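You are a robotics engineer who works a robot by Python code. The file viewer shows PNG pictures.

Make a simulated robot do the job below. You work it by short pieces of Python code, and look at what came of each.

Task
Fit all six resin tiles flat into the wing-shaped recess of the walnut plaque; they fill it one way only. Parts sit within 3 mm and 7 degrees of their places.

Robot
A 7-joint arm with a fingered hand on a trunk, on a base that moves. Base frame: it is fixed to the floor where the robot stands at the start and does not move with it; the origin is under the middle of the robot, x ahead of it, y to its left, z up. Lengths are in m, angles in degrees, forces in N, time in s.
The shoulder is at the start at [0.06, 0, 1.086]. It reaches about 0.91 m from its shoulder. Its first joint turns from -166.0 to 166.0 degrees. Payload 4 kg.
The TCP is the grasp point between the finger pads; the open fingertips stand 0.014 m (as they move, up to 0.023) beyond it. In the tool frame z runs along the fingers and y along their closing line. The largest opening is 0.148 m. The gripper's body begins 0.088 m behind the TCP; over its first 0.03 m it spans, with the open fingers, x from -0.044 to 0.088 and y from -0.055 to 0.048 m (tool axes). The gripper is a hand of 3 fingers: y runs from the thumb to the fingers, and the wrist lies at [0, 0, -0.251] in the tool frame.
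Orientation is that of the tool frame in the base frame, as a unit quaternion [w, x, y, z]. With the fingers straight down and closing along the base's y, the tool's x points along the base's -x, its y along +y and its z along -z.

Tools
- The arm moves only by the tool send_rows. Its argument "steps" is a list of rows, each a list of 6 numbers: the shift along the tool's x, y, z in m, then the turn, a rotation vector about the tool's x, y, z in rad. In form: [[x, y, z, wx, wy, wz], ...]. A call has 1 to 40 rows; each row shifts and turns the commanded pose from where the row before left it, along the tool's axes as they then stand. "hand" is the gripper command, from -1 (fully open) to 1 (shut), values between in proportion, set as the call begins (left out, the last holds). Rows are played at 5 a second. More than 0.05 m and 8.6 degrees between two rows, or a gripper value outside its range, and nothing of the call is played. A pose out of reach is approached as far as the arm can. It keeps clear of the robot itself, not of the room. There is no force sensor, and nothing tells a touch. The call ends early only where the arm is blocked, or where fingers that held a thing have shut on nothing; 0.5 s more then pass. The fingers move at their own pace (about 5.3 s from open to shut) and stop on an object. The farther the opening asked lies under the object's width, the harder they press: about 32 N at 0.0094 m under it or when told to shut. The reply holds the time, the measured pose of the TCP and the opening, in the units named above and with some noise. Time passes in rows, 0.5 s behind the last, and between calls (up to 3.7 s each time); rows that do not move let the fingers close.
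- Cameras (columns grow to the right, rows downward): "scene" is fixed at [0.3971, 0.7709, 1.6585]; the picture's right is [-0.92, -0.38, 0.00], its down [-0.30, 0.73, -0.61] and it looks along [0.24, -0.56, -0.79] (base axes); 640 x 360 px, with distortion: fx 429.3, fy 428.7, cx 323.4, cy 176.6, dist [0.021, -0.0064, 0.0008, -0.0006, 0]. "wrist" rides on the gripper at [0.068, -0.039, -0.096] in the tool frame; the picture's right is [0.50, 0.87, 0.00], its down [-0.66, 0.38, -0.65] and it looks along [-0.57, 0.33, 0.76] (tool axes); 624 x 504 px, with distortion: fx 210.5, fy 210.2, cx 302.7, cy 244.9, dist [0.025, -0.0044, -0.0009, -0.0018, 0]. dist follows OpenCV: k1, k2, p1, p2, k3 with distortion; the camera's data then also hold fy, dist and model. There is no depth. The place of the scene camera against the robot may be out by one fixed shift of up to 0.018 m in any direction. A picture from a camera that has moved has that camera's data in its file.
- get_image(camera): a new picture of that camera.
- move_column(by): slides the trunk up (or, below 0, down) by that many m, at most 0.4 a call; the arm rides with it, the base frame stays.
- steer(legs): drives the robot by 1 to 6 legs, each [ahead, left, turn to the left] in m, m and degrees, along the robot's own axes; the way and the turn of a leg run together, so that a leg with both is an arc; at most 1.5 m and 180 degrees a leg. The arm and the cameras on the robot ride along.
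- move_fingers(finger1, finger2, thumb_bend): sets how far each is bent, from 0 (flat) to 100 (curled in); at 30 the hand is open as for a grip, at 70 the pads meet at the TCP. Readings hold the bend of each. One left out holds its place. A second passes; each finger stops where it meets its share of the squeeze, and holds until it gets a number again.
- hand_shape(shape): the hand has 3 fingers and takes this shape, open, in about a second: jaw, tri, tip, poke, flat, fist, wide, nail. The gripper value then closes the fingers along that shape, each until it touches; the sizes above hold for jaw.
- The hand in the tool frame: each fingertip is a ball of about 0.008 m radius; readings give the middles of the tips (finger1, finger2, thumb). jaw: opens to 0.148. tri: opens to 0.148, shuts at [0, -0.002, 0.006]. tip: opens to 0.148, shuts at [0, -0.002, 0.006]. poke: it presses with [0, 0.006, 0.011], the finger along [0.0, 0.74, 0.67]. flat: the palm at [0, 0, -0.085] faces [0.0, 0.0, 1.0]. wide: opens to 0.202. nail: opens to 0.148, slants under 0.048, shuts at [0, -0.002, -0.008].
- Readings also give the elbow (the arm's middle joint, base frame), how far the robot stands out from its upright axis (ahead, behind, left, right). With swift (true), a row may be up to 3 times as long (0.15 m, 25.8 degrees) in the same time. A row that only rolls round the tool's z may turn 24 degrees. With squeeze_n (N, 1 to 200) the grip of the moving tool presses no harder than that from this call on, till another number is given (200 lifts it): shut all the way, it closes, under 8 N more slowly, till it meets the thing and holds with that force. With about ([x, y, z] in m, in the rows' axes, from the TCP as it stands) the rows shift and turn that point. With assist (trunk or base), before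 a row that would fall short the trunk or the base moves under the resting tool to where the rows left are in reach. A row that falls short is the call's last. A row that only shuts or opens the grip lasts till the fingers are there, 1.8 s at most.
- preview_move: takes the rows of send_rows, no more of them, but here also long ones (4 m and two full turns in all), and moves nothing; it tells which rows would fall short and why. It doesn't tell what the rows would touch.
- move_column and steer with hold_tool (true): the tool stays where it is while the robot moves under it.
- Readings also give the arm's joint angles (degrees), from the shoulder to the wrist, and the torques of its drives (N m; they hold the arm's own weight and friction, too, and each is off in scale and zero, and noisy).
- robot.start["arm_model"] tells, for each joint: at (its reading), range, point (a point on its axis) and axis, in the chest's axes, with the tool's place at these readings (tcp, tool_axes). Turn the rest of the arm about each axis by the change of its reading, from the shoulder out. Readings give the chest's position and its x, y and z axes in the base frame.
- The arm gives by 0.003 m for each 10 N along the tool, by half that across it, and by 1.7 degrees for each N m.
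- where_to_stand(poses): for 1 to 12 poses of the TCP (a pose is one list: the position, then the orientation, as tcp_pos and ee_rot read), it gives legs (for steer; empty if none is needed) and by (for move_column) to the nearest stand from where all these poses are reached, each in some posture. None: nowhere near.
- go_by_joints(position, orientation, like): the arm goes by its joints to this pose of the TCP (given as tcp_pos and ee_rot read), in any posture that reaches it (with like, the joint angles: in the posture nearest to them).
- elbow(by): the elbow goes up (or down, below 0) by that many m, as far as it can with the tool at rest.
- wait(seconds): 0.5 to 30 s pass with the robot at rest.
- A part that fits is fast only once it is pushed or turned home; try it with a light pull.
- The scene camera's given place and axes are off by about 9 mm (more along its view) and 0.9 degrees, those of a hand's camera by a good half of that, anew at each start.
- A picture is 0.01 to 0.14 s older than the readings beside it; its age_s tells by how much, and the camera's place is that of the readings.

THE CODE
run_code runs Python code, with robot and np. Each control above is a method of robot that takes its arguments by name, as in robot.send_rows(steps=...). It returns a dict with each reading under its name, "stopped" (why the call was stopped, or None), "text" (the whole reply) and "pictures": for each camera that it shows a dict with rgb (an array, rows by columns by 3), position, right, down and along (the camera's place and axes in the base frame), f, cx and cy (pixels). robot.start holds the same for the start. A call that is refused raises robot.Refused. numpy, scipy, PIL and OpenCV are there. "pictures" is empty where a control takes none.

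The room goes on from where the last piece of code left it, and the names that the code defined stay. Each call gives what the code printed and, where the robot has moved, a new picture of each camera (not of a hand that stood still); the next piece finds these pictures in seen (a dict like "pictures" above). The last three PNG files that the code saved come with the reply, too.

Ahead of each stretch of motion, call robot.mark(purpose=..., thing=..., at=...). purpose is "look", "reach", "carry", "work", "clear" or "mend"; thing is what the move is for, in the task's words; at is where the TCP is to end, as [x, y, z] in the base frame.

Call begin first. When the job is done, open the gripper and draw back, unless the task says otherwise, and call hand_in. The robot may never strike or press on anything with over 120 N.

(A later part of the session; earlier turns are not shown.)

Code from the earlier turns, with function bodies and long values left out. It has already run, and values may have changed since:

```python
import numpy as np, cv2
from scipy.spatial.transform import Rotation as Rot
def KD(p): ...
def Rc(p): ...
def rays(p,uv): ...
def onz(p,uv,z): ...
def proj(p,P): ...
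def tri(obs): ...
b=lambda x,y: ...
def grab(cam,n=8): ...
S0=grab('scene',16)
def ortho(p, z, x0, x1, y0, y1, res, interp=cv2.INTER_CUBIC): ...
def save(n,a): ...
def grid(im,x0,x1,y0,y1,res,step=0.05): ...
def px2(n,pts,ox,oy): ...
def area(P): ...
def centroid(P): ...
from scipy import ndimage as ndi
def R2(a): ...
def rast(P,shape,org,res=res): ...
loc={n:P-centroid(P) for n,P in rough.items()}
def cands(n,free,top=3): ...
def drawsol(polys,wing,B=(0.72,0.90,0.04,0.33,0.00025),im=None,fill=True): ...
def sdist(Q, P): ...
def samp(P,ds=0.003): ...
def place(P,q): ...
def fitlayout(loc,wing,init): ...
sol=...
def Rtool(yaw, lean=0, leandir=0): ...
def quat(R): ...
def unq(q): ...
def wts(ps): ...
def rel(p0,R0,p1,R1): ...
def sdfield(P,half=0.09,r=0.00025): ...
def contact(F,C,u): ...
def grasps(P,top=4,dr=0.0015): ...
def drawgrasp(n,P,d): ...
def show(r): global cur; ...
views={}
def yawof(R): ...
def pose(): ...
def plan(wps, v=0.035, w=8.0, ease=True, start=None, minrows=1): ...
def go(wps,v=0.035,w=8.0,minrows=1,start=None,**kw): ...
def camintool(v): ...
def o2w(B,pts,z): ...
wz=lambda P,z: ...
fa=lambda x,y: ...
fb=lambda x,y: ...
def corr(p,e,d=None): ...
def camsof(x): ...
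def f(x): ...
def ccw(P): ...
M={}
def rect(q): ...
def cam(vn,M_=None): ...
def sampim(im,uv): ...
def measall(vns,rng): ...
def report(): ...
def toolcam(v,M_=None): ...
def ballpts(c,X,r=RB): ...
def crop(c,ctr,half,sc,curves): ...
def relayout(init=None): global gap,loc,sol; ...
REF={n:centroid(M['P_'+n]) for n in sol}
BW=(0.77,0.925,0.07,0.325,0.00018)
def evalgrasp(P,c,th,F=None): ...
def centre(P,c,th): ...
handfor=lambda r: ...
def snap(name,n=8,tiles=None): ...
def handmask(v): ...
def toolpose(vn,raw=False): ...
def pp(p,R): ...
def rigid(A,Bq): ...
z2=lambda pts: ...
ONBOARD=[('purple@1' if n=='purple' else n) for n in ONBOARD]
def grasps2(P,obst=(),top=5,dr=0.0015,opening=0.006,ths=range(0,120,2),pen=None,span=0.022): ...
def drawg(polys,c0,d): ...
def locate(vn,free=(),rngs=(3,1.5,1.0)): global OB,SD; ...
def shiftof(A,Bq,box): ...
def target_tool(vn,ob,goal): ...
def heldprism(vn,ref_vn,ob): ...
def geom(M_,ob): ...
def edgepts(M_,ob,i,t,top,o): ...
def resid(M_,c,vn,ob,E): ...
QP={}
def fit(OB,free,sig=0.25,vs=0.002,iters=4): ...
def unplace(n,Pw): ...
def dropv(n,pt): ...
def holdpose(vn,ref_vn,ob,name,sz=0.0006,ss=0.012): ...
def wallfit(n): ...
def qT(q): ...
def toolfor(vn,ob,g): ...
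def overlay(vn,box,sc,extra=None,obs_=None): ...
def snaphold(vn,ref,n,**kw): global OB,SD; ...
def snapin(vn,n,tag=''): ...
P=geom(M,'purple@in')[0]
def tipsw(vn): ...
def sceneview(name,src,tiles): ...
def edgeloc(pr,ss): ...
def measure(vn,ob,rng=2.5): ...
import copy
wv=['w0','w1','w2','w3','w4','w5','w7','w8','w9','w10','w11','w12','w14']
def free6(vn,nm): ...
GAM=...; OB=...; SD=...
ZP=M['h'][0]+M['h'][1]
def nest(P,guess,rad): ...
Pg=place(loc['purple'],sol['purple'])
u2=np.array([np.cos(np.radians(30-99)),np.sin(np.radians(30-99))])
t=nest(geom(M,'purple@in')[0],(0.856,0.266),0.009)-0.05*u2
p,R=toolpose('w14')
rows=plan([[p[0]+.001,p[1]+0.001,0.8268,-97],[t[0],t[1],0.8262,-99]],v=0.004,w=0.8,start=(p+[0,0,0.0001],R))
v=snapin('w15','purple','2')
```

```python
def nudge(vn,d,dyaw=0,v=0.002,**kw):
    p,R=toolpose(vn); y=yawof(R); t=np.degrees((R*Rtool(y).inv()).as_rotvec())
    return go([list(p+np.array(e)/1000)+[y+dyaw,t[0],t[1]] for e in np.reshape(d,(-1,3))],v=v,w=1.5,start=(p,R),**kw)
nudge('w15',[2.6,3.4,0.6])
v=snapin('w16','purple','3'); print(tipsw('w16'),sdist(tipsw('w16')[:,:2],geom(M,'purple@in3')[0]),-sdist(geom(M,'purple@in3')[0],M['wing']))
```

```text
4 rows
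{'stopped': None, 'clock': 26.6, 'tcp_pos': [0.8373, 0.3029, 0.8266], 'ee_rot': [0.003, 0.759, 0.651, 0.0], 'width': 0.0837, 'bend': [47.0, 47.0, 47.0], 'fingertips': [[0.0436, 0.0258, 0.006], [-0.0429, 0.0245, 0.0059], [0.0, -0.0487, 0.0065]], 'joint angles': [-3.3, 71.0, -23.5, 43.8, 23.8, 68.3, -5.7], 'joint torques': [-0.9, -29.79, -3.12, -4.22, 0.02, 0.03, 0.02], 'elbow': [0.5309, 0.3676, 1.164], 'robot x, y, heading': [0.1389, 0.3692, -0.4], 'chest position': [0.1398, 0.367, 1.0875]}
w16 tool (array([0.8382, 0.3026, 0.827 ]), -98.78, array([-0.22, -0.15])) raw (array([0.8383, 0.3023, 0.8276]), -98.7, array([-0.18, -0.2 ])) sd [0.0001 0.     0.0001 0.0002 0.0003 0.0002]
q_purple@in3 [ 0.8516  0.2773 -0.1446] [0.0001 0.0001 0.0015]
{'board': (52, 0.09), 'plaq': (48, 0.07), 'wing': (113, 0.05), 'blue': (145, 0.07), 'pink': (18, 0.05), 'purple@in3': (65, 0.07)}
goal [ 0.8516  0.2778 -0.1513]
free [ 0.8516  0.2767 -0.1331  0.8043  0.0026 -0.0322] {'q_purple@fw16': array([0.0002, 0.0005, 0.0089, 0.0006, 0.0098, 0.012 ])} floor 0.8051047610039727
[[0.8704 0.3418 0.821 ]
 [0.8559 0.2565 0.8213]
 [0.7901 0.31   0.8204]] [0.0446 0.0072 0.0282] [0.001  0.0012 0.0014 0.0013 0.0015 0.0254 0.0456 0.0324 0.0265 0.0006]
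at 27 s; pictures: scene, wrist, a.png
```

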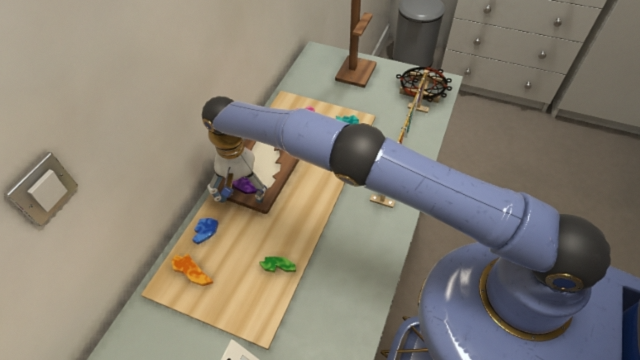

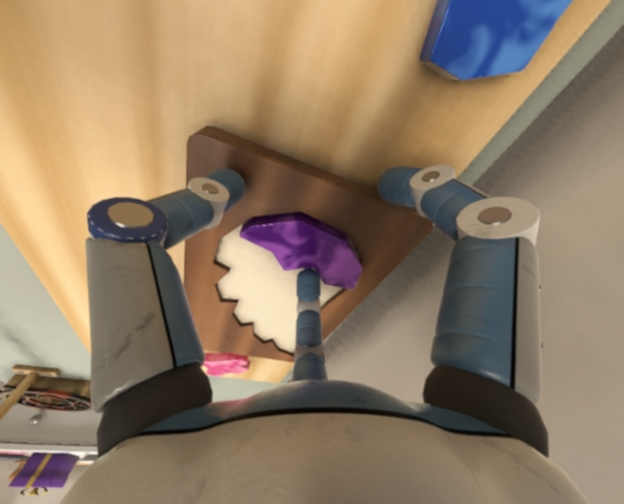

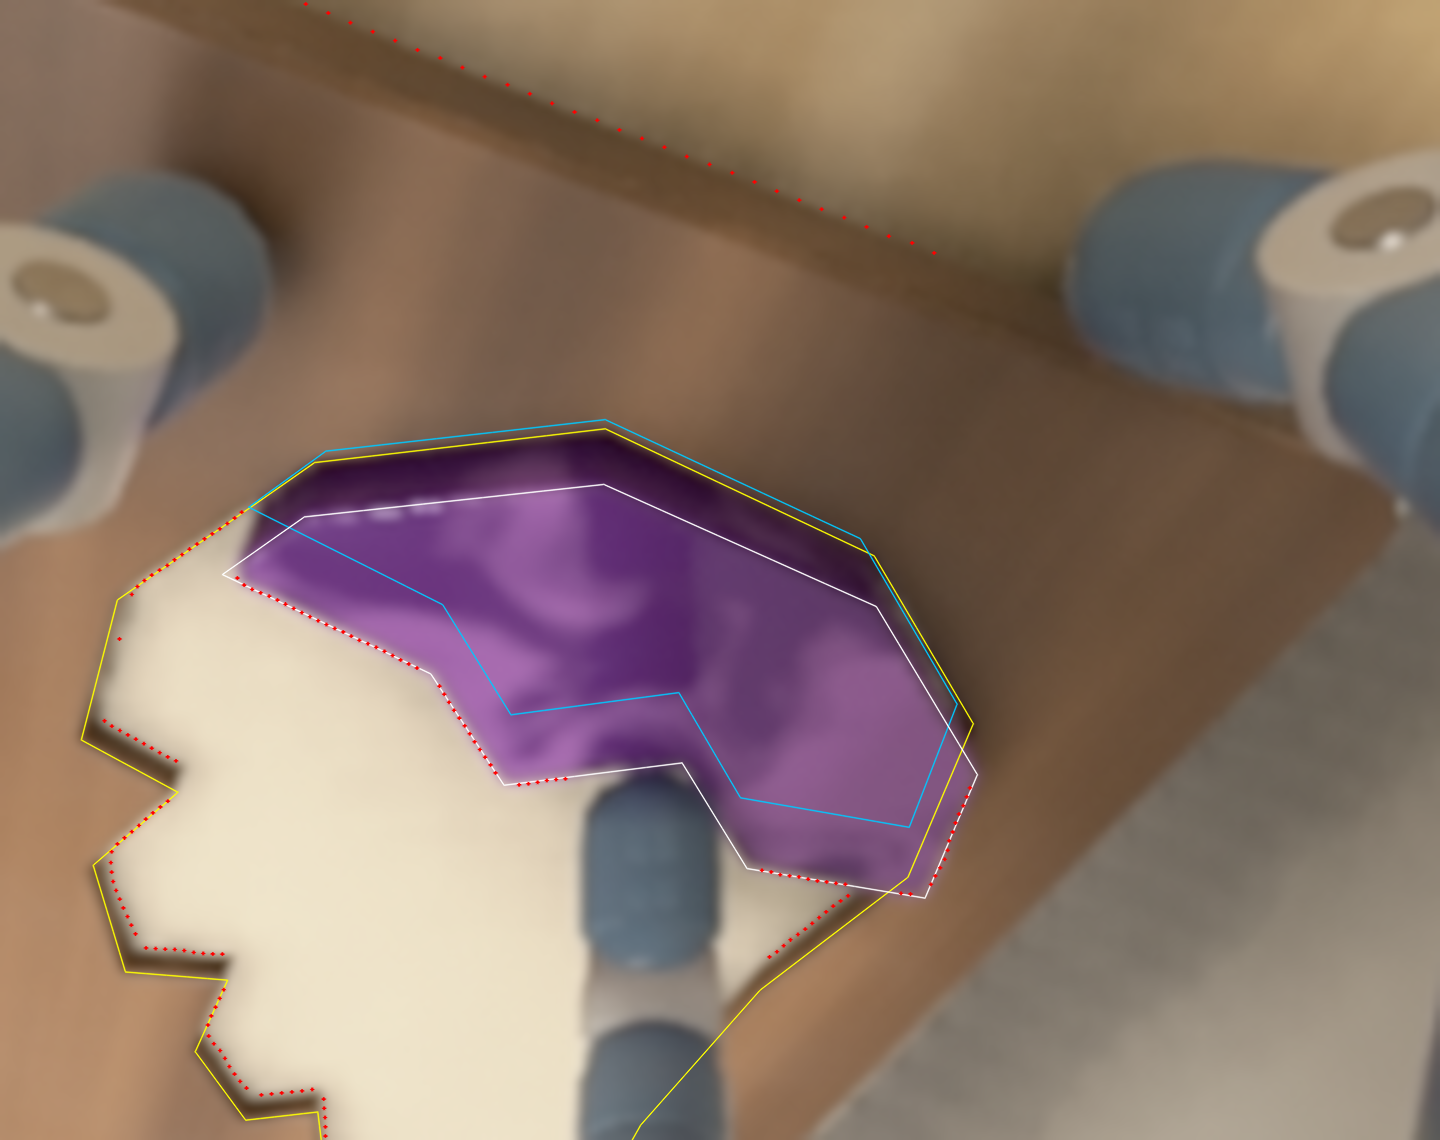

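```python
nudge('w16',[-0.4,1.5,-0.3])
v=snapin('w17','purple','4'); print(-sdist(geom(M,'purple@in4')[0],M['wing']))
ONBOARD=[t for t in ONBOARD if not t.startswith('purple')]+['purple@in4']
wv+=['w15','w17']
def globalfit(rngs=(1.5,1.0)):
    global OB,SD,ZP
    for rng in rngs:
        OB=measall(['S']+wv,rng); used={k[1] for k in OB}
        SD=fit(OB,[k for k in M if not(k.startswith('d_') and k[2:] not in wv) and not(k.startswith('q_') and k[2:] not in used)])
    ZP=M['h'][0]+M['h'][1]; print(M['h'],M['eW']); relayout()
globalfit()
for n in('blue','orange'):
    print(n); G=grasps2(M['P_'+n]); G2=grasps2(M['P_'+n],dr=0.02)
    save('b.png' if n=='blue' else 'c.png',np.vstack([np.hstack([drawg({n:M['P_'+n]},centroid(M['P_'+n]),d) for d in g_]) for g_ in(G,G2)]))
```

```text
2 rows
{'stopped': None, 'clock': 27.3, 'tcp_pos': [0.8369, 0.3057, 0.8267], 'ee_rot': [0.003, 0.759, 0.651, 0.0], 'width': 0.0841, 'bend': [47.0, 47.0, 47.0], 'fingertips': [[0.0436, 0.0258, 0.006], [-0.0429, 0.0245, 0.0059], [0.0, -0.0487, 0.0065]], 'joint angles': [-3.5, 71.1, -23.5, 43.7, 23.8, 68.3, -5.5], 'joint torques': [-1.09, -29.71, -2.92, -4.15, 0.09, -0.03, 0.01], 'elbow': [0.5309, 0.3671, 1.1652], 'robot x, y, heading': [0.1388, 0.3691, -0.4], 'chest position': [0.1398, 0.3669, 1.0875]}
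w17 tool (array([0.8386, 0.3049, 0.8267]), -98.81, array([-0.24, -0.17])) raw (array([0.8387, 0.3049, 0.8274]), -98.8, array([-0.21, -0.29])) sd [0.0001 0.     0.0001 0.0002 0.0003 0.0002]
q_purple@in4 [ 0.8522  0.2786 -0.1545] [0.0001 0.0001 0.0016]
{'board': (52, 0.13), 'plaq': (47, 0.05), 'wing': (114, 0.06), 'blue': (151, 0.08), 'pink': (18, 0.05), 'purple@in4': (66, 0.07)}
goal [ 0.8516  0.2778 -0.1513]
free [ 0.8521  0.2782 -0.1446  0.8045  0.0002 -0.0307] {'q_purple@fw17': array([0.0002, 0.0006, 0.0086, 0.0006, 0.0096, 0.012 ])} floor 0.8051047610039727
[ 0.0002 -0.0002 -0.0001  0.0002  0.0009  0.0242  0.0445  0.0311  0.0259  0.0001]
[0.7899 0.0197 0.0045 0.013 ] [-0.0029  0.0063 -0.0011  0.0064 -0.006  -0.0007]
gap 0.0008747239299745171 rms 0.4970722446284403 {'purple': ([0.8517, 0.2778], -8.76), 'pink': ([0.8713, 0.2242], -126.05), 'orange': ([0.8755, 0.1443], 118.18), 'blue': ([0.8161, 0.2465], -120.9), 'green': ([0.8395, 0.1488], 110.89), 'teal': ([0.8209, 0.2013], -41.98)}
blue
19 26 [0.8764 0.4162] [32.8 32.5 33. ] [-17.  16.   3.] [17. 16.  3.]
19 42 [0.8784 0.4162] [33.2 33.1 31.7] [ 3.  0. 15.] [14.  0. 15.]
21 54 [0.8774 0.4162] [31.6 32.9 31. ] [ 16. -12.   3.] [16. 12.  3.]
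27 10 [0.8744 0.4162] [33.3 34.1 34.7] [-1. 16. 19.] [ 1. 22. 19.]
32 118 [0.8734 0.4162] [36.1 35.8 34.9] [ 28. -12.  11.] [28. 22. 11.]
11 82 [0.8774 0.4222] [45.  34.  39.2] [ 0. -4. -0.] [ 0.  4. 10.]
12 32 [0.8774 0.4202] [31.6 31.5 37.1] [ 0. 10. -3.] [10. 10.  3.]
13 18 [0.8764 0.4222] [30.8 31.4 39.7] [-9.  8. 11.] [ 9.  8. 11.]
15 62 [0.8824 0.4172] [28.  38.3 29.7] [ 8.  2. -5.] [ 8. 10.  5.]
16 48 [0.8834 0.4172] [28.9 37.8 29.5] [ 0. -6.  9.] [11.  6.  9.]
orange
53 82 [0.8605 0.5128] [28.3 28.7 29.4] [ 18.  46. -12.] [18. 46. 12.]
55 20 [0.8575 0.5288] [35.3 34.7 34.4] [ 26. -49. -12.] [27. 52. 12.]
66 70 [0.8535 0.5118] [30.9 30.9 32.3] [ 30.  58. -15.] [30. 58. 25.]
85 32 [0.8285 0.5308] [26.8 32.5 26.9] [ 38. -23. -24.] [38. 23. 24.]
89 8 [0.8725 0.5198] [35.  30.9 31.5] [ 23. -58.  -6.] [33. 58.  6.]
31 112 [0.8725 0.5228] [19.6 35.  36.3] [-12.  16.   9.] [12. 16.  9.]
39 10 [0.8525 0.5248] [47.1 34.3 28.1] [ 36. -39.  -2.] [36. 39.  2.]
40 100 [0.8695 0.5148] [26.6 28.5 41.1] [-0. 28. -2.] [ 1. 28. 11.]
41 88 [0.8485 0.5168] [28.8 25.  41.5] [-18.  40. -18.] [18. 40. 19.]
44 38 [0.8385 0.5258] [26.4 45.9 27.4] [ 32. -29. -30.] [32. 29. 30.]
at 27 s; pictures: scene, wrist, a.png, b.png, c.png
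```

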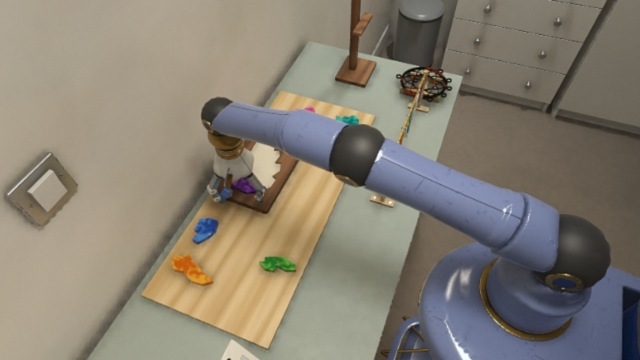

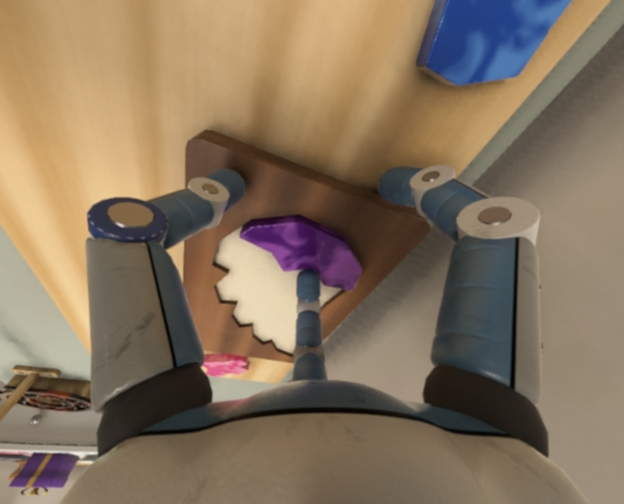

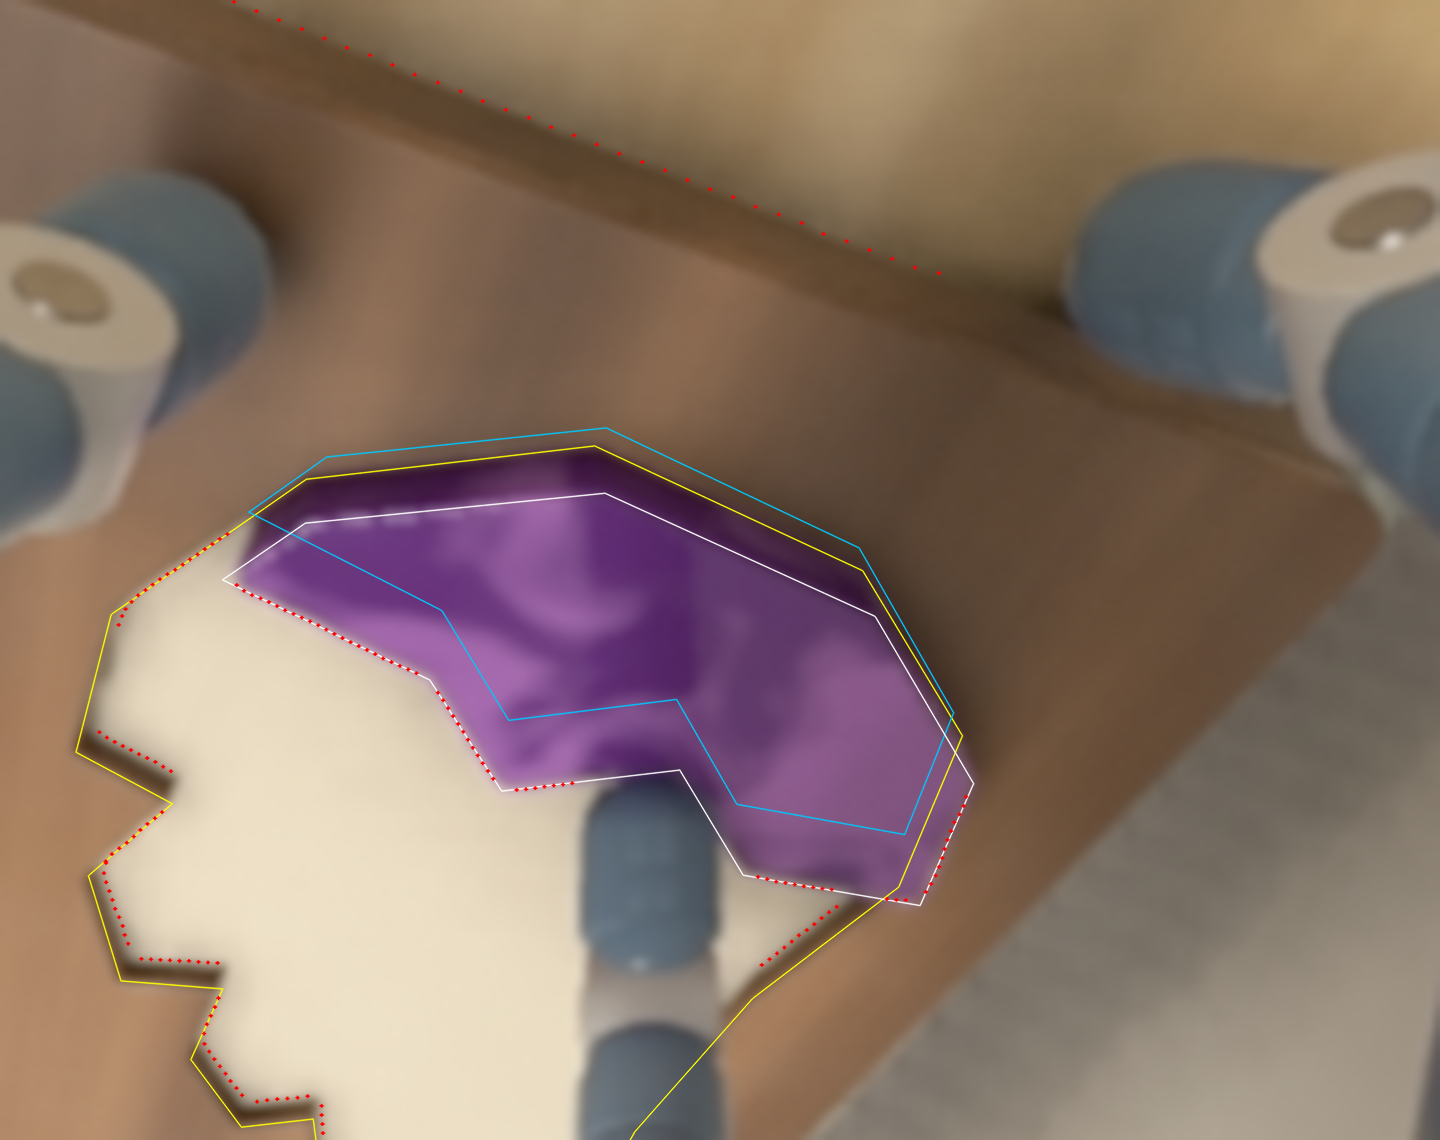

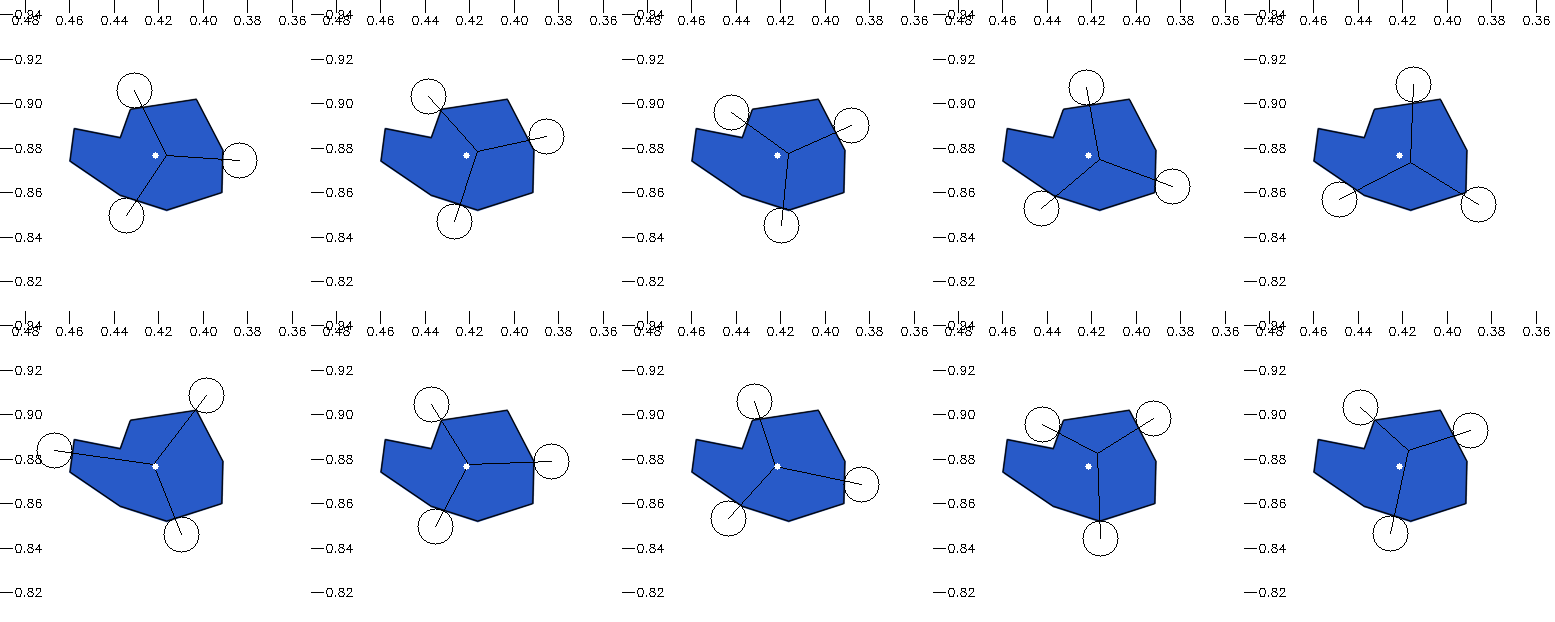

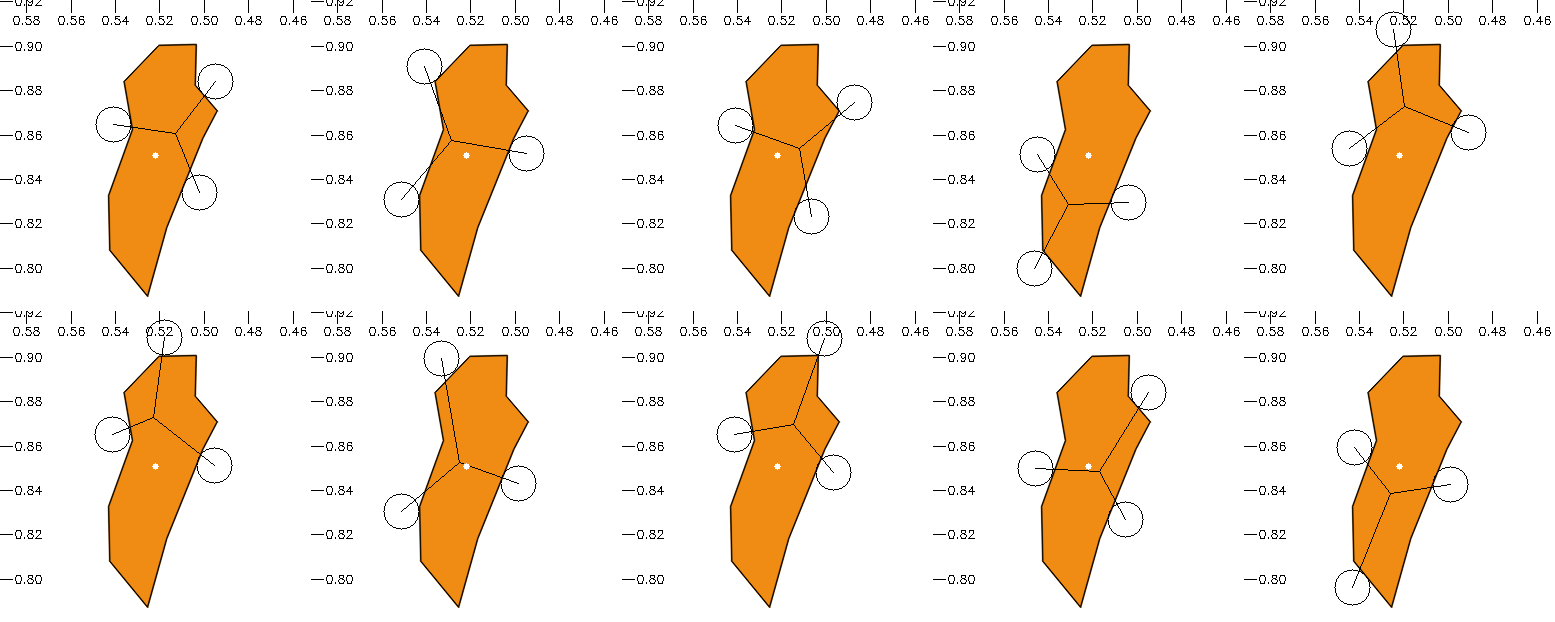

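```python
RB=0.007
for th in(50,52,54,56): print(th,centre(M['P_blue'],np.array([0.877,0.416]),th))
p,R=toolpose('w17')
robot.mark(purpose='reach',thing='blue resin tile',at=[0.877,0.417,0.808])
go([[p[0]-0.0003,p[1]-0.002,0.833,-99],[p[0],p[1],0.85,-92],[0.84,0.33,0.868,22]],v=0.02,start=(p,R),hand=handfor(0.038))
r=robot.steer(legs=[[0.012,0.085,0]]); show(r)
v=snap('w18'); v['mask']=handmask(v); locate('w18',['q_purple@in4'])
save('a.png',overlay('w18',(0,60,624,400),2.5,obs_=OB))
```

```text
50 (array([0.877 , 0.4167]), array([0.0309, 0.0309, 0.0309]), array([20.3693, -7.8199,  7.3962]))
52 (array([0.8767, 0.4166]), array([0.0308, 0.0308, 0.0308]), array([18.3693, -9.8199,  5.3962]))
54 (array([0.8763, 0.4164]), array([0.0307, 0.0307, 0.0307]), array([ 16.3693, -11.8199,   3.3962]))
56 (array([0.876 , 0.4163]), array([0.0307, 0.0307, 0.0307]), array([ 14.3693, -12.2755,   1.3962]))
17 rows
{'stopped': None, 'clock': 31.2, 'tcp_pos': [0.8375, 0.3297, 0.8669], 'ee_rot': [0.001, -0.188, 0.982, -0.001], 'width': 0.0598, 'bend': [54.0, 54.0, 54.0], 'fingertips': [[0.0329, 0.0187, 0.0063], [-0.0328, 0.0181, 0.0058], [0.0002, -0.038, 0.006]], 'joint angles': [1.0, 65.9, -4.6, 43.4, 4.4, 70.7, -116.6], 'joint torques': [-0.82, -28.56, -0.86, -4.85, -0.09, 0.07, -0.03], 'elbow': [0.5213, 0.3544, 1.1893], 'robot x, y, heading': [0.1388, 0.3692, -0.4], 'chest position': [0.138, 0.3669, 1.0843]}
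{'stopped': None, 'clock': 32.5, 'tcp_pos': [0.8527, 0.4177, 0.8663], 'ee_rot': [0.002, -0.188, 0.982, 0.0], 'width': 0.0598, 'bend': [54.0, 54.0, 54.0], 'fingertips': [[0.0329, 0.0187, 0.0063], [-0.0328, 0.0181, 0.0058], [0.0002, -0.038, 0.006]], 'joint angles': [1.0, 66.0, -4.6, 43.2, 4.4, 70.8, -116.6], 'joint torques': [-0.69, -29.45, -1.1, -4.51, -0.11, -0.01, 0.05], 'elbow': [0.5351, 0.444, 1.1889], 'robot x, y, heading': [0.1513, 0.4479, -0.4], 'chest position': [0.1536, 0.4536, 1.0867]}
w18 tool (array([0.8538, 0.4163, 0.8676]), 21.77, array([ 0.06, -0.1 ])) raw (array([0.8535, 0.4168, 0.8676]), 21.72, array([-0.07, -0.18])) sd [0.0001 0.0001 0.0001 0.0004 0.0005 0.0003]
q_purple@in4 [ 0.9163  0.0454 -0.1758] [1. 1. 1.]
{'board': (41, 0.18), 'plaq': (33, 0.06), 'wing': (25, 0.25), 'orange': (103, 0.11), 'blue': (76, 0.08), 'green': (123, 0.13)}
at 33 s; pictures: scene, wrist, a.png
```

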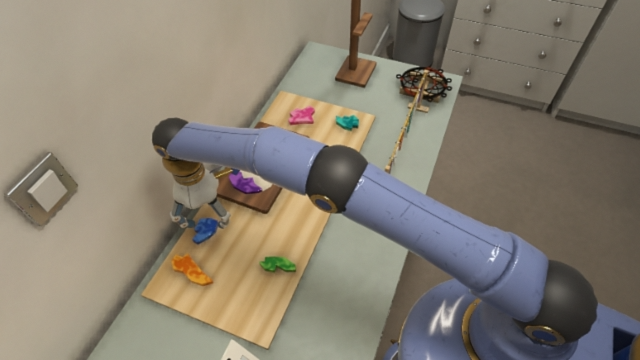

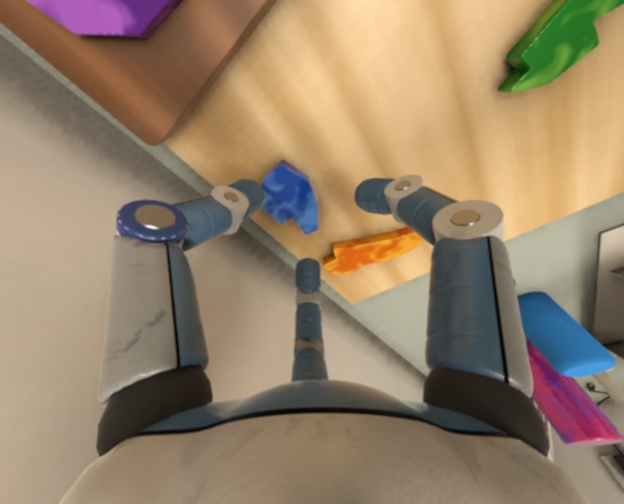

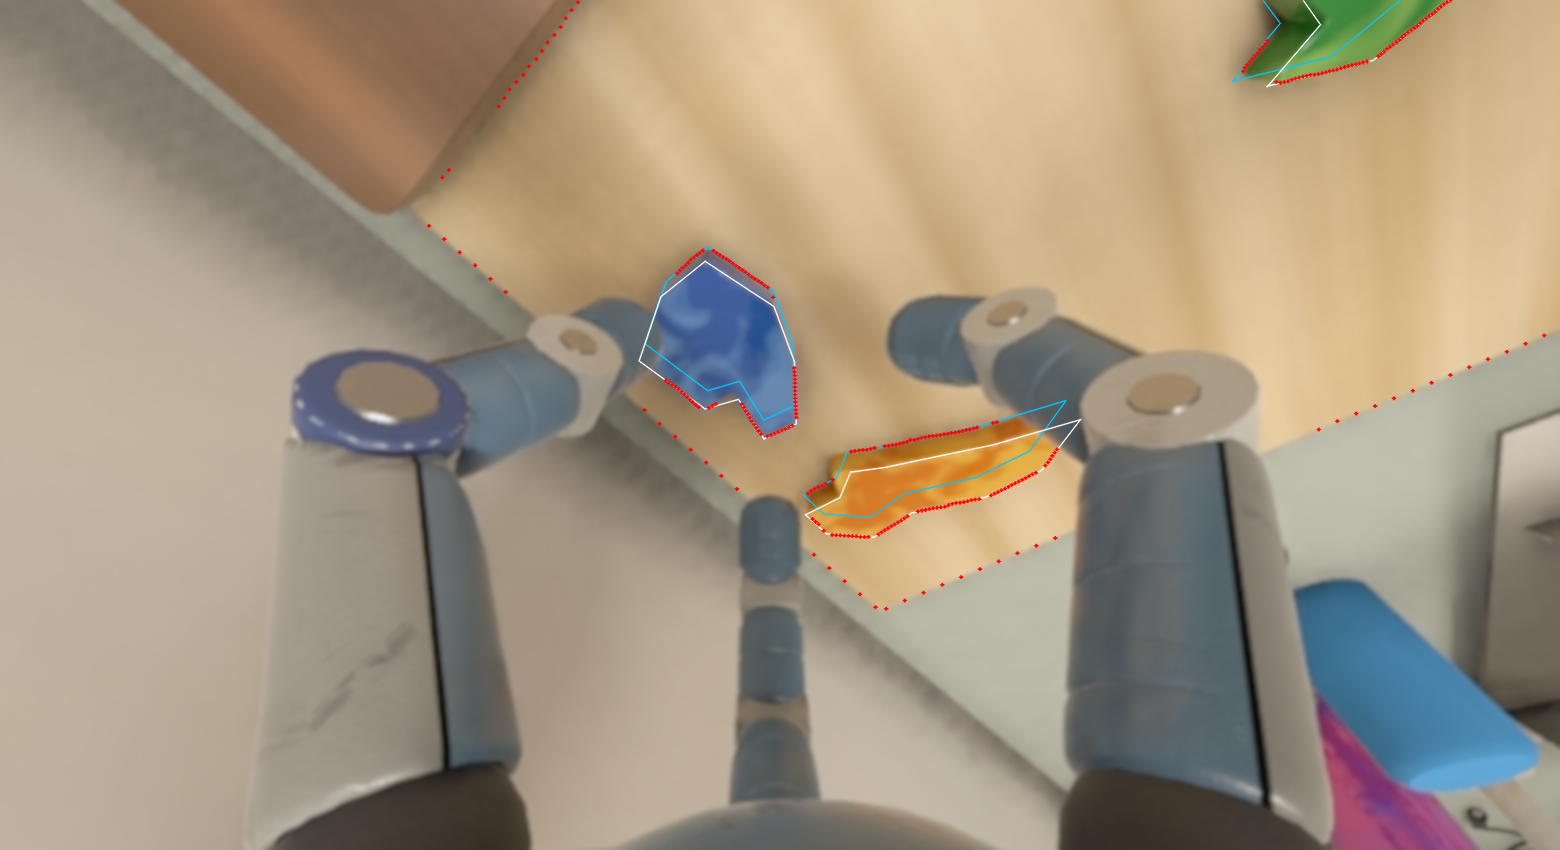

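```python
M['q_purple@in4']=np.array([0.8522,0.2786,-0.1545])
_fit=fit
def fit(OB,free,**kw):
    tmp=[]
    for k in free:
        if k.startswith('q_') and k not in QP and k in M:
            q0=M[k].copy(); sg=np.array([.003,.003,.06,.003,.06,.06])[:len(q0)]
            QP[k]=((lambda k=k,q0=q0,sg=sg:(M[k]-q0)/sg),[k]); tmp.append(k)
    try: return _fit(OB,free,**kw)
    finally:
        for k in tmp: QP.pop(k)
wv.append('w18'); globalfit(); print(M['q_purple@in4'],wallfit('blue'))
save('a.png',drawsol({**{n:place(loc[n],q) for n,q in sol.items()},'purple':geom(M,'purple@in4')[0]},M['wing'],BW))
def Rof(w): return Rot.from_rotvec(np.radians([w[4],w[5],0]))*Rtool(w[3])
def reach(w):
    w=list(w)+[0]*(6-len(w)); sh=np.array(cur['chest position'])+[0.06,0,0]
    return round(float(np.linalg.norm(np.array(w[:3])+Rof(w).apply([0,0,-0.251])-sh)),4)
def tipsfor(w,r): return Rof(w).apply([[r*.866,r*.5,.006],[-r*.866,r*.5,.006],[0,-r,.006]])+w[:3]
def graspose(c,yaw,h,lx=0,ly=0):
    w=[0,0,0,yaw,lx,ly]; p=np.r_[c,0.799+h]-Rof(w).apply([0,0,0.006]); return [float(x) for x in p]+w[3:]
gc,gr,al=centre(M['P_blue'],np.array([0.877,0.416]),52); print(gc,gr,al)
Wg=graspose(gc,22,0.0033,0,-1.8); print(Wg,reach(Wg),tipsfor(Wg,0.038)-[0,0,0.799])
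```

```text
[0.7898 0.0198 0.0045 0.013 ] [-0.0031  0.0062 -0.0012  0.0062 -0.0053 -0.0006]
gap 0.0009883489619854503 rms 0.48580823306021004 {'purple': ([0.8518, 0.2777], -8.76), 'pink': ([0.8712, 0.2242], -126.06), 'orange': ([0.8753, 0.1448], 118.25), 'blue': ([0.816, 0.2464], -120.81), 'green': ([0.8394, 0.1493], 110.72), 'teal': ([0.8207, 0.2016], -41.51)}
[ 0.8522  0.2786 -0.1539] (array([ 0.8157,  0.2466, -2.1135,  0.0009]), np.float64(0.038056672036014136))
[0.8763 0.4163] [0.0305 0.0305 0.0305] [33.8855 -9.5129  5.4081]
[0.8761518811243217, 0.41630927700404, 0.8082970393621944, 22, 0, -1.8] 0.6563 [[0.8387 0.4216 0.0021]
 [0.8997 0.4463 0.004 ]
 [0.8906 0.3811 0.0037]]
at 33 s; pictures: a.png
```

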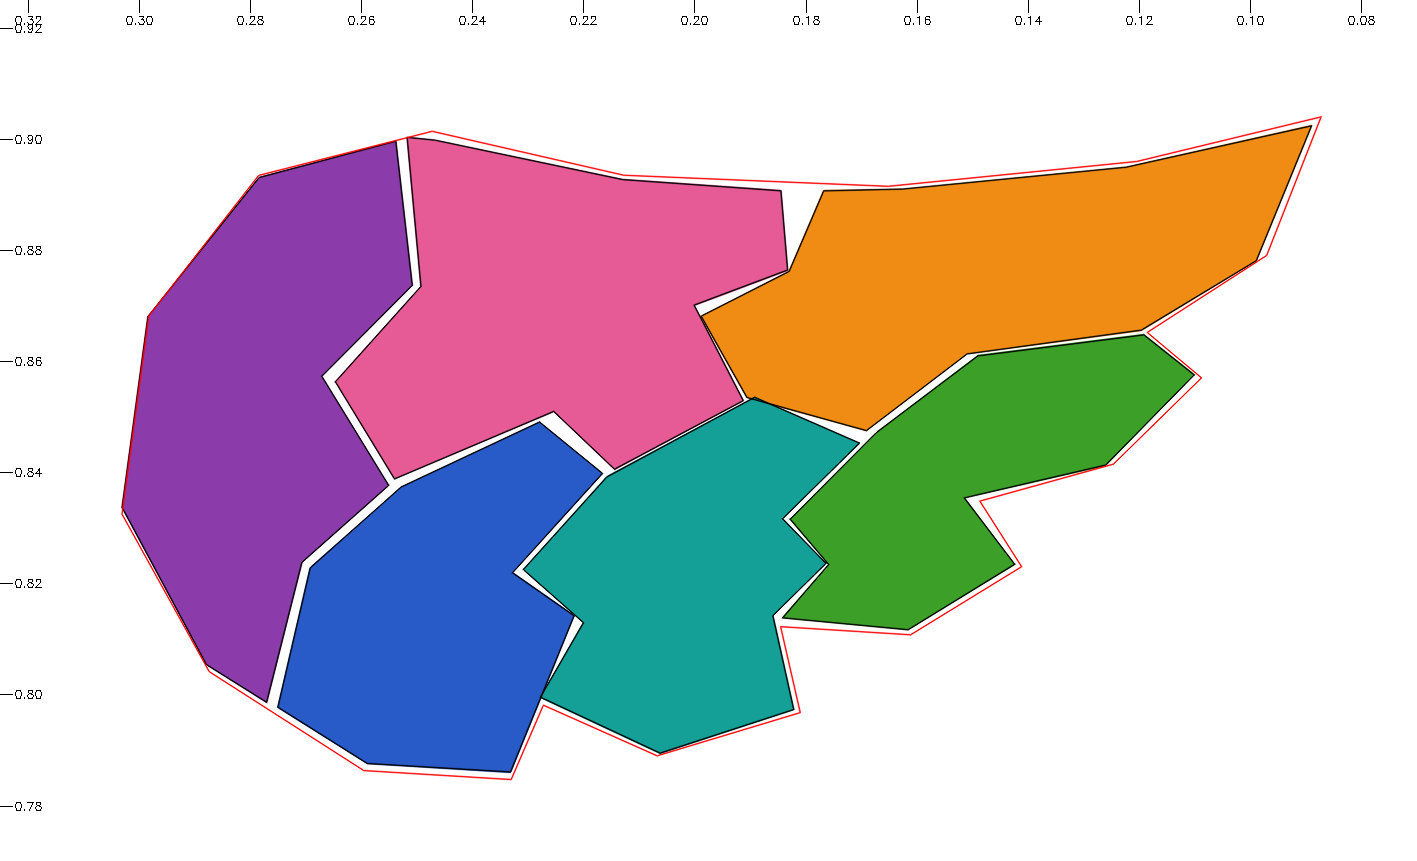

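```python
def tileortho(ob,vs,half=0.045,res=0.00018,ctr=None):
    out=[]
    for k in vs:
        o_=[t for t in views[k]['tiles'] if t.split('@')[0]==ob][0]; P,zl,zh=geom(M,o_); x,y=centroid(P) if ctr is None else ctr; B=(x-half,x+half,y-half,y+half,res)
        out.append(drawsol({ob:P},None,B,255*(np.clip(ortho(cam(k),zh,*B,cv2.INTER_LANCZOS4),0,255)/255)**0.8,False))
    return np.hstack(out)
save('a.png',np.vstack([tileortho('blue',['w18','w3','w9']),tileortho('orange',['w18','w3','w4'],ctr=(0.87,0.52))]))
```

```text
at 33 s; pictures: a.png
```

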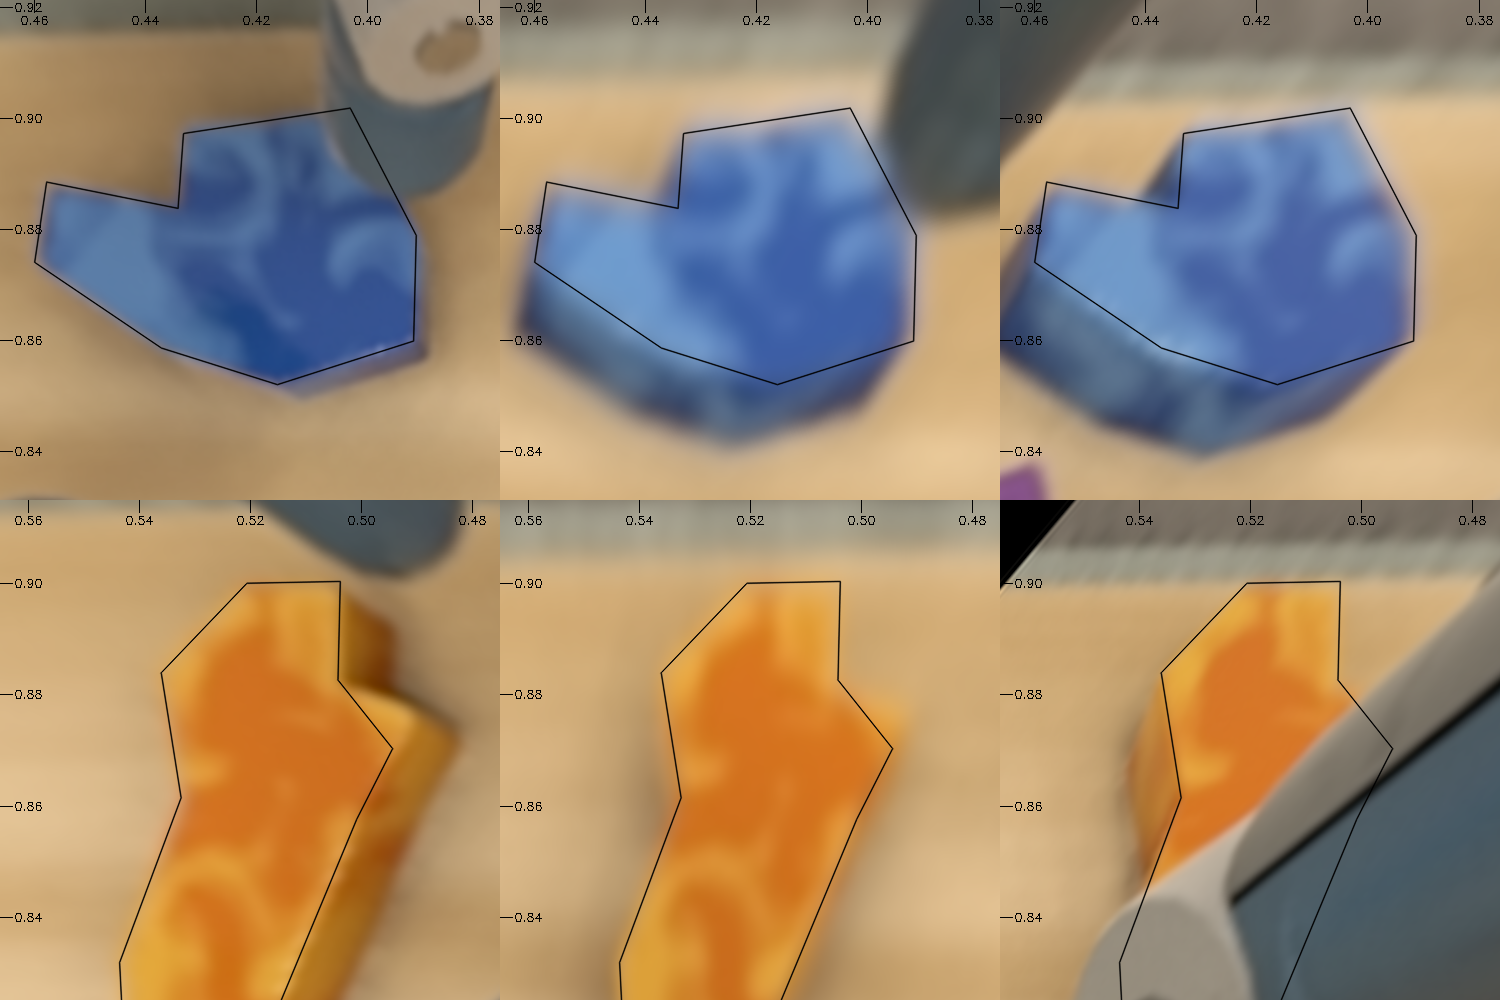

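```python
def setv(n,old,new):
    P=M['P_'+n]; P[np.linalg.norm(P-old,axis=1).argmin()]=new
setv('blue',(0.884,0.434),(0.8848,0.4366)); setv('blue',(0.897,0.433),(0.898,0.4318)); setv('orange',(0.870,0.4945),(0.8768,0.4903))
NM=list(sol); M['lay']=np.r_[np.concatenate([sol[n] for n in NM]),gap,gap]
def puzzleterm(sig=0.0002):
    Ps=lambda:{**{n:place(M['P_'+n]-REF[n],M['lay'][3*i:3*i+3]) for i,n in enumerate(NM)},'wing':M['wing'][::-1]}
    def edges():
        D=Ps(); return np.vstack(list(D.values())),np.vstack([np.roll(P,-1,0) for P in D.values()]),np.concatenate([[i]*len(P) for i,P in enumerate(D.values())])
    A,Bq,own=edges(); E=Bq-A; L=np.linalg.norm(E,axis=1); U=E/L[:,None]; C=[]
    for i in np.where(own<6)[0]:
        for t in((.2,.8) if L[i]>0.008 else (.5,)):
            X=A[i]+t*E[i]; s_=np.clip(((X-A)*U).sum(1),0,L); d=np.linalg.norm(X-A-s_[:,None]*U,axis=1)+(own==own[i])+(U@U[i]>-0.9); j=d.argmin()
            if d[j]<0.005: C.append((i,t,j))
    I,T,J=[np.array(x) for x in zip(*C)]
    def f():
        A,Bq,own=edges(); E=Bq-A; X=A[I]+T[:,None]*E[I]; n=np.c_[E[J,1],-E[J,0]]/np.linalg.norm(E[J],axis=1)[:,None]
        r=(((X-A[J])*n).sum(1)-np.where(own[J]==6,M['lay'][-2],M['lay'][-1]))/sig
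        return np.sign(r)*np.sqrt(2*(np.sqrt(1+r*r)-1))
    QP['lay']=(f,['lay','wing']+['P_'+n for n in NM])
def globalfit(rngs=(1.2,1.0)):
    global OB,SD,ZP,sol,loc
    for rng in rngs:
        puzzleterm(); OB=measall(['S']+wv,rng); used={k[1] for k in OB}
        SD=fit(OB,[k for k in M if not(k.startswith('d_') and k[2:] not in wv) and not(k.startswith('q_') and k[2:] not in used)])
    ZP=M['h'][0]+M['h'][1]; sol={n:M['lay'][3*i:3*i+3].copy() for i,n in enumerate(NM)}; loc={n:M['P_'+n]-REF[n] for n in NM}
    print(M['h'],M['eW'],'gaps',M['lay'][-2:]*1000,sol)
globalfit()
save('b.png',drawsol({**{n:place(loc[n],q) for n,q in sol.items()},'purple':geom(M,'purple@in4')[0]},M['wing'],BW))
gc,gr,al=centre(M['P_blue'],np.array([0.877,0.416]),52); print(gc,gr,al)
Wg=graspose(gc,22,0.0032,0,-1.8); print(Wg,reach(Wg))
up=lambda w,dz,dx=0,dy=0:[w[0]+dx,w[1]+dy,w[2]+dz]+list(w[3:])
go([up(Wg,0.022,-0.002),up(Wg,0.011),Wg],v=0.014,start=toolpose('w18'))
def snapboard(vn,n):
    v=snap(vn); v['mask']=handmask(v); old=[t for t in v['tiles'] if t.split('@')[0]==n][0]; nm=n+'@b'+vn[1:]
    M['q_'+nm]=M['q_'+old].copy() if '@' in old else np.r_[REF[n],0]; v['tiles']=[t for t in v['tiles'] if t!=old]+[nm]
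    locate(vn,['q_'+nm]); print('was',REF[n]); T=tipsw(vn); print(T,sdist(T[:,:2],geom(M,nm)[0])); save('a.png',overlay(vn,(200,140,440,330),6,obs_=OB)); return v
v=snapboard('w19','blue')
```

```text
[0.7898 0.0198 0.0045 0.0129] [-0.0031  0.0062 -0.0013  0.0062 -0.0054 -0.0006] gaps [0.7908 1.1871] {'purple': array([ 0.8516,  0.278 , -0.1485]), 'pink': array([ 0.8712,  0.2244, -2.1963]), 'orange': array([0.8755, 0.1441, 2.0687]), 'blue': array([ 0.8156,  0.2463, -2.1058]), 'green': array([0.8392, 0.149 , 1.9333]), 'teal': array([ 0.8204,  0.2015, -0.7204])}
[0.8763 0.4163] [0.0305 0.0305 0.0305] [33.5827 -9.4518  5.3978]
[0.8760806037193324, 0.416266867323793, 0.8081970393621944, 22, 0, -1.8] 0.6562
6 rows
{'stopped': None, 'clock': 34.3, 'tcp_pos': [0.8748, 0.4166, 0.8087], 'ee_rot': [0.015, -0.189, 0.982, -0.001], 'width': 0.0598, 'bend': [54.0, 54.0, 54.0], 'fingertips': [[0.0329, 0.0187, 0.0063], [-0.0328, 0.0181, 0.0058], [0.0002, -0.038, 0.006]], 'joint angles': [1.6, 77.1, -3.9, 31.1, 4.3, 70.2, -116.2], 'joint torques': [-0.84, -30.7, -0.94, -4.55, -0.04, -0.13, 0.01], 'elbow': [0.5491, 0.4395, 1.1247], 'robot x, y, heading': [0.1513, 0.4475, -0.4], 'chest position': [0.1535, 0.4531, 1.0867]}
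w19 tool (array([0.8756, 0.4167, 0.8092]), 21.82, array([ 0.22, -1.73])) raw (array([0.8758, 0.4164, 0.8087]), 21.85, array([ 0.16, -1.76])) sd [0.0001 0.0001 0.0001 0.0007 0.0006 0.0006]
q_blue@b19 [0.8751 0.4219 0.0047] [0.0001 0.0001 0.0017]
{'board': (40, 0.09), 'plaq': (36, 0.08), 'orange': (96, 0.07), 'blue@b19': (146, 0.09)}
was [0.8753 0.4221]
[[0.8383 0.4218 0.8018]
 [0.8995 0.4457 0.8042]
 [0.8897 0.3814 0.8035]] [0.0147 0.0129 0.0137]
at 34 s; pictures: scene, wrist, b.png, a.png
```

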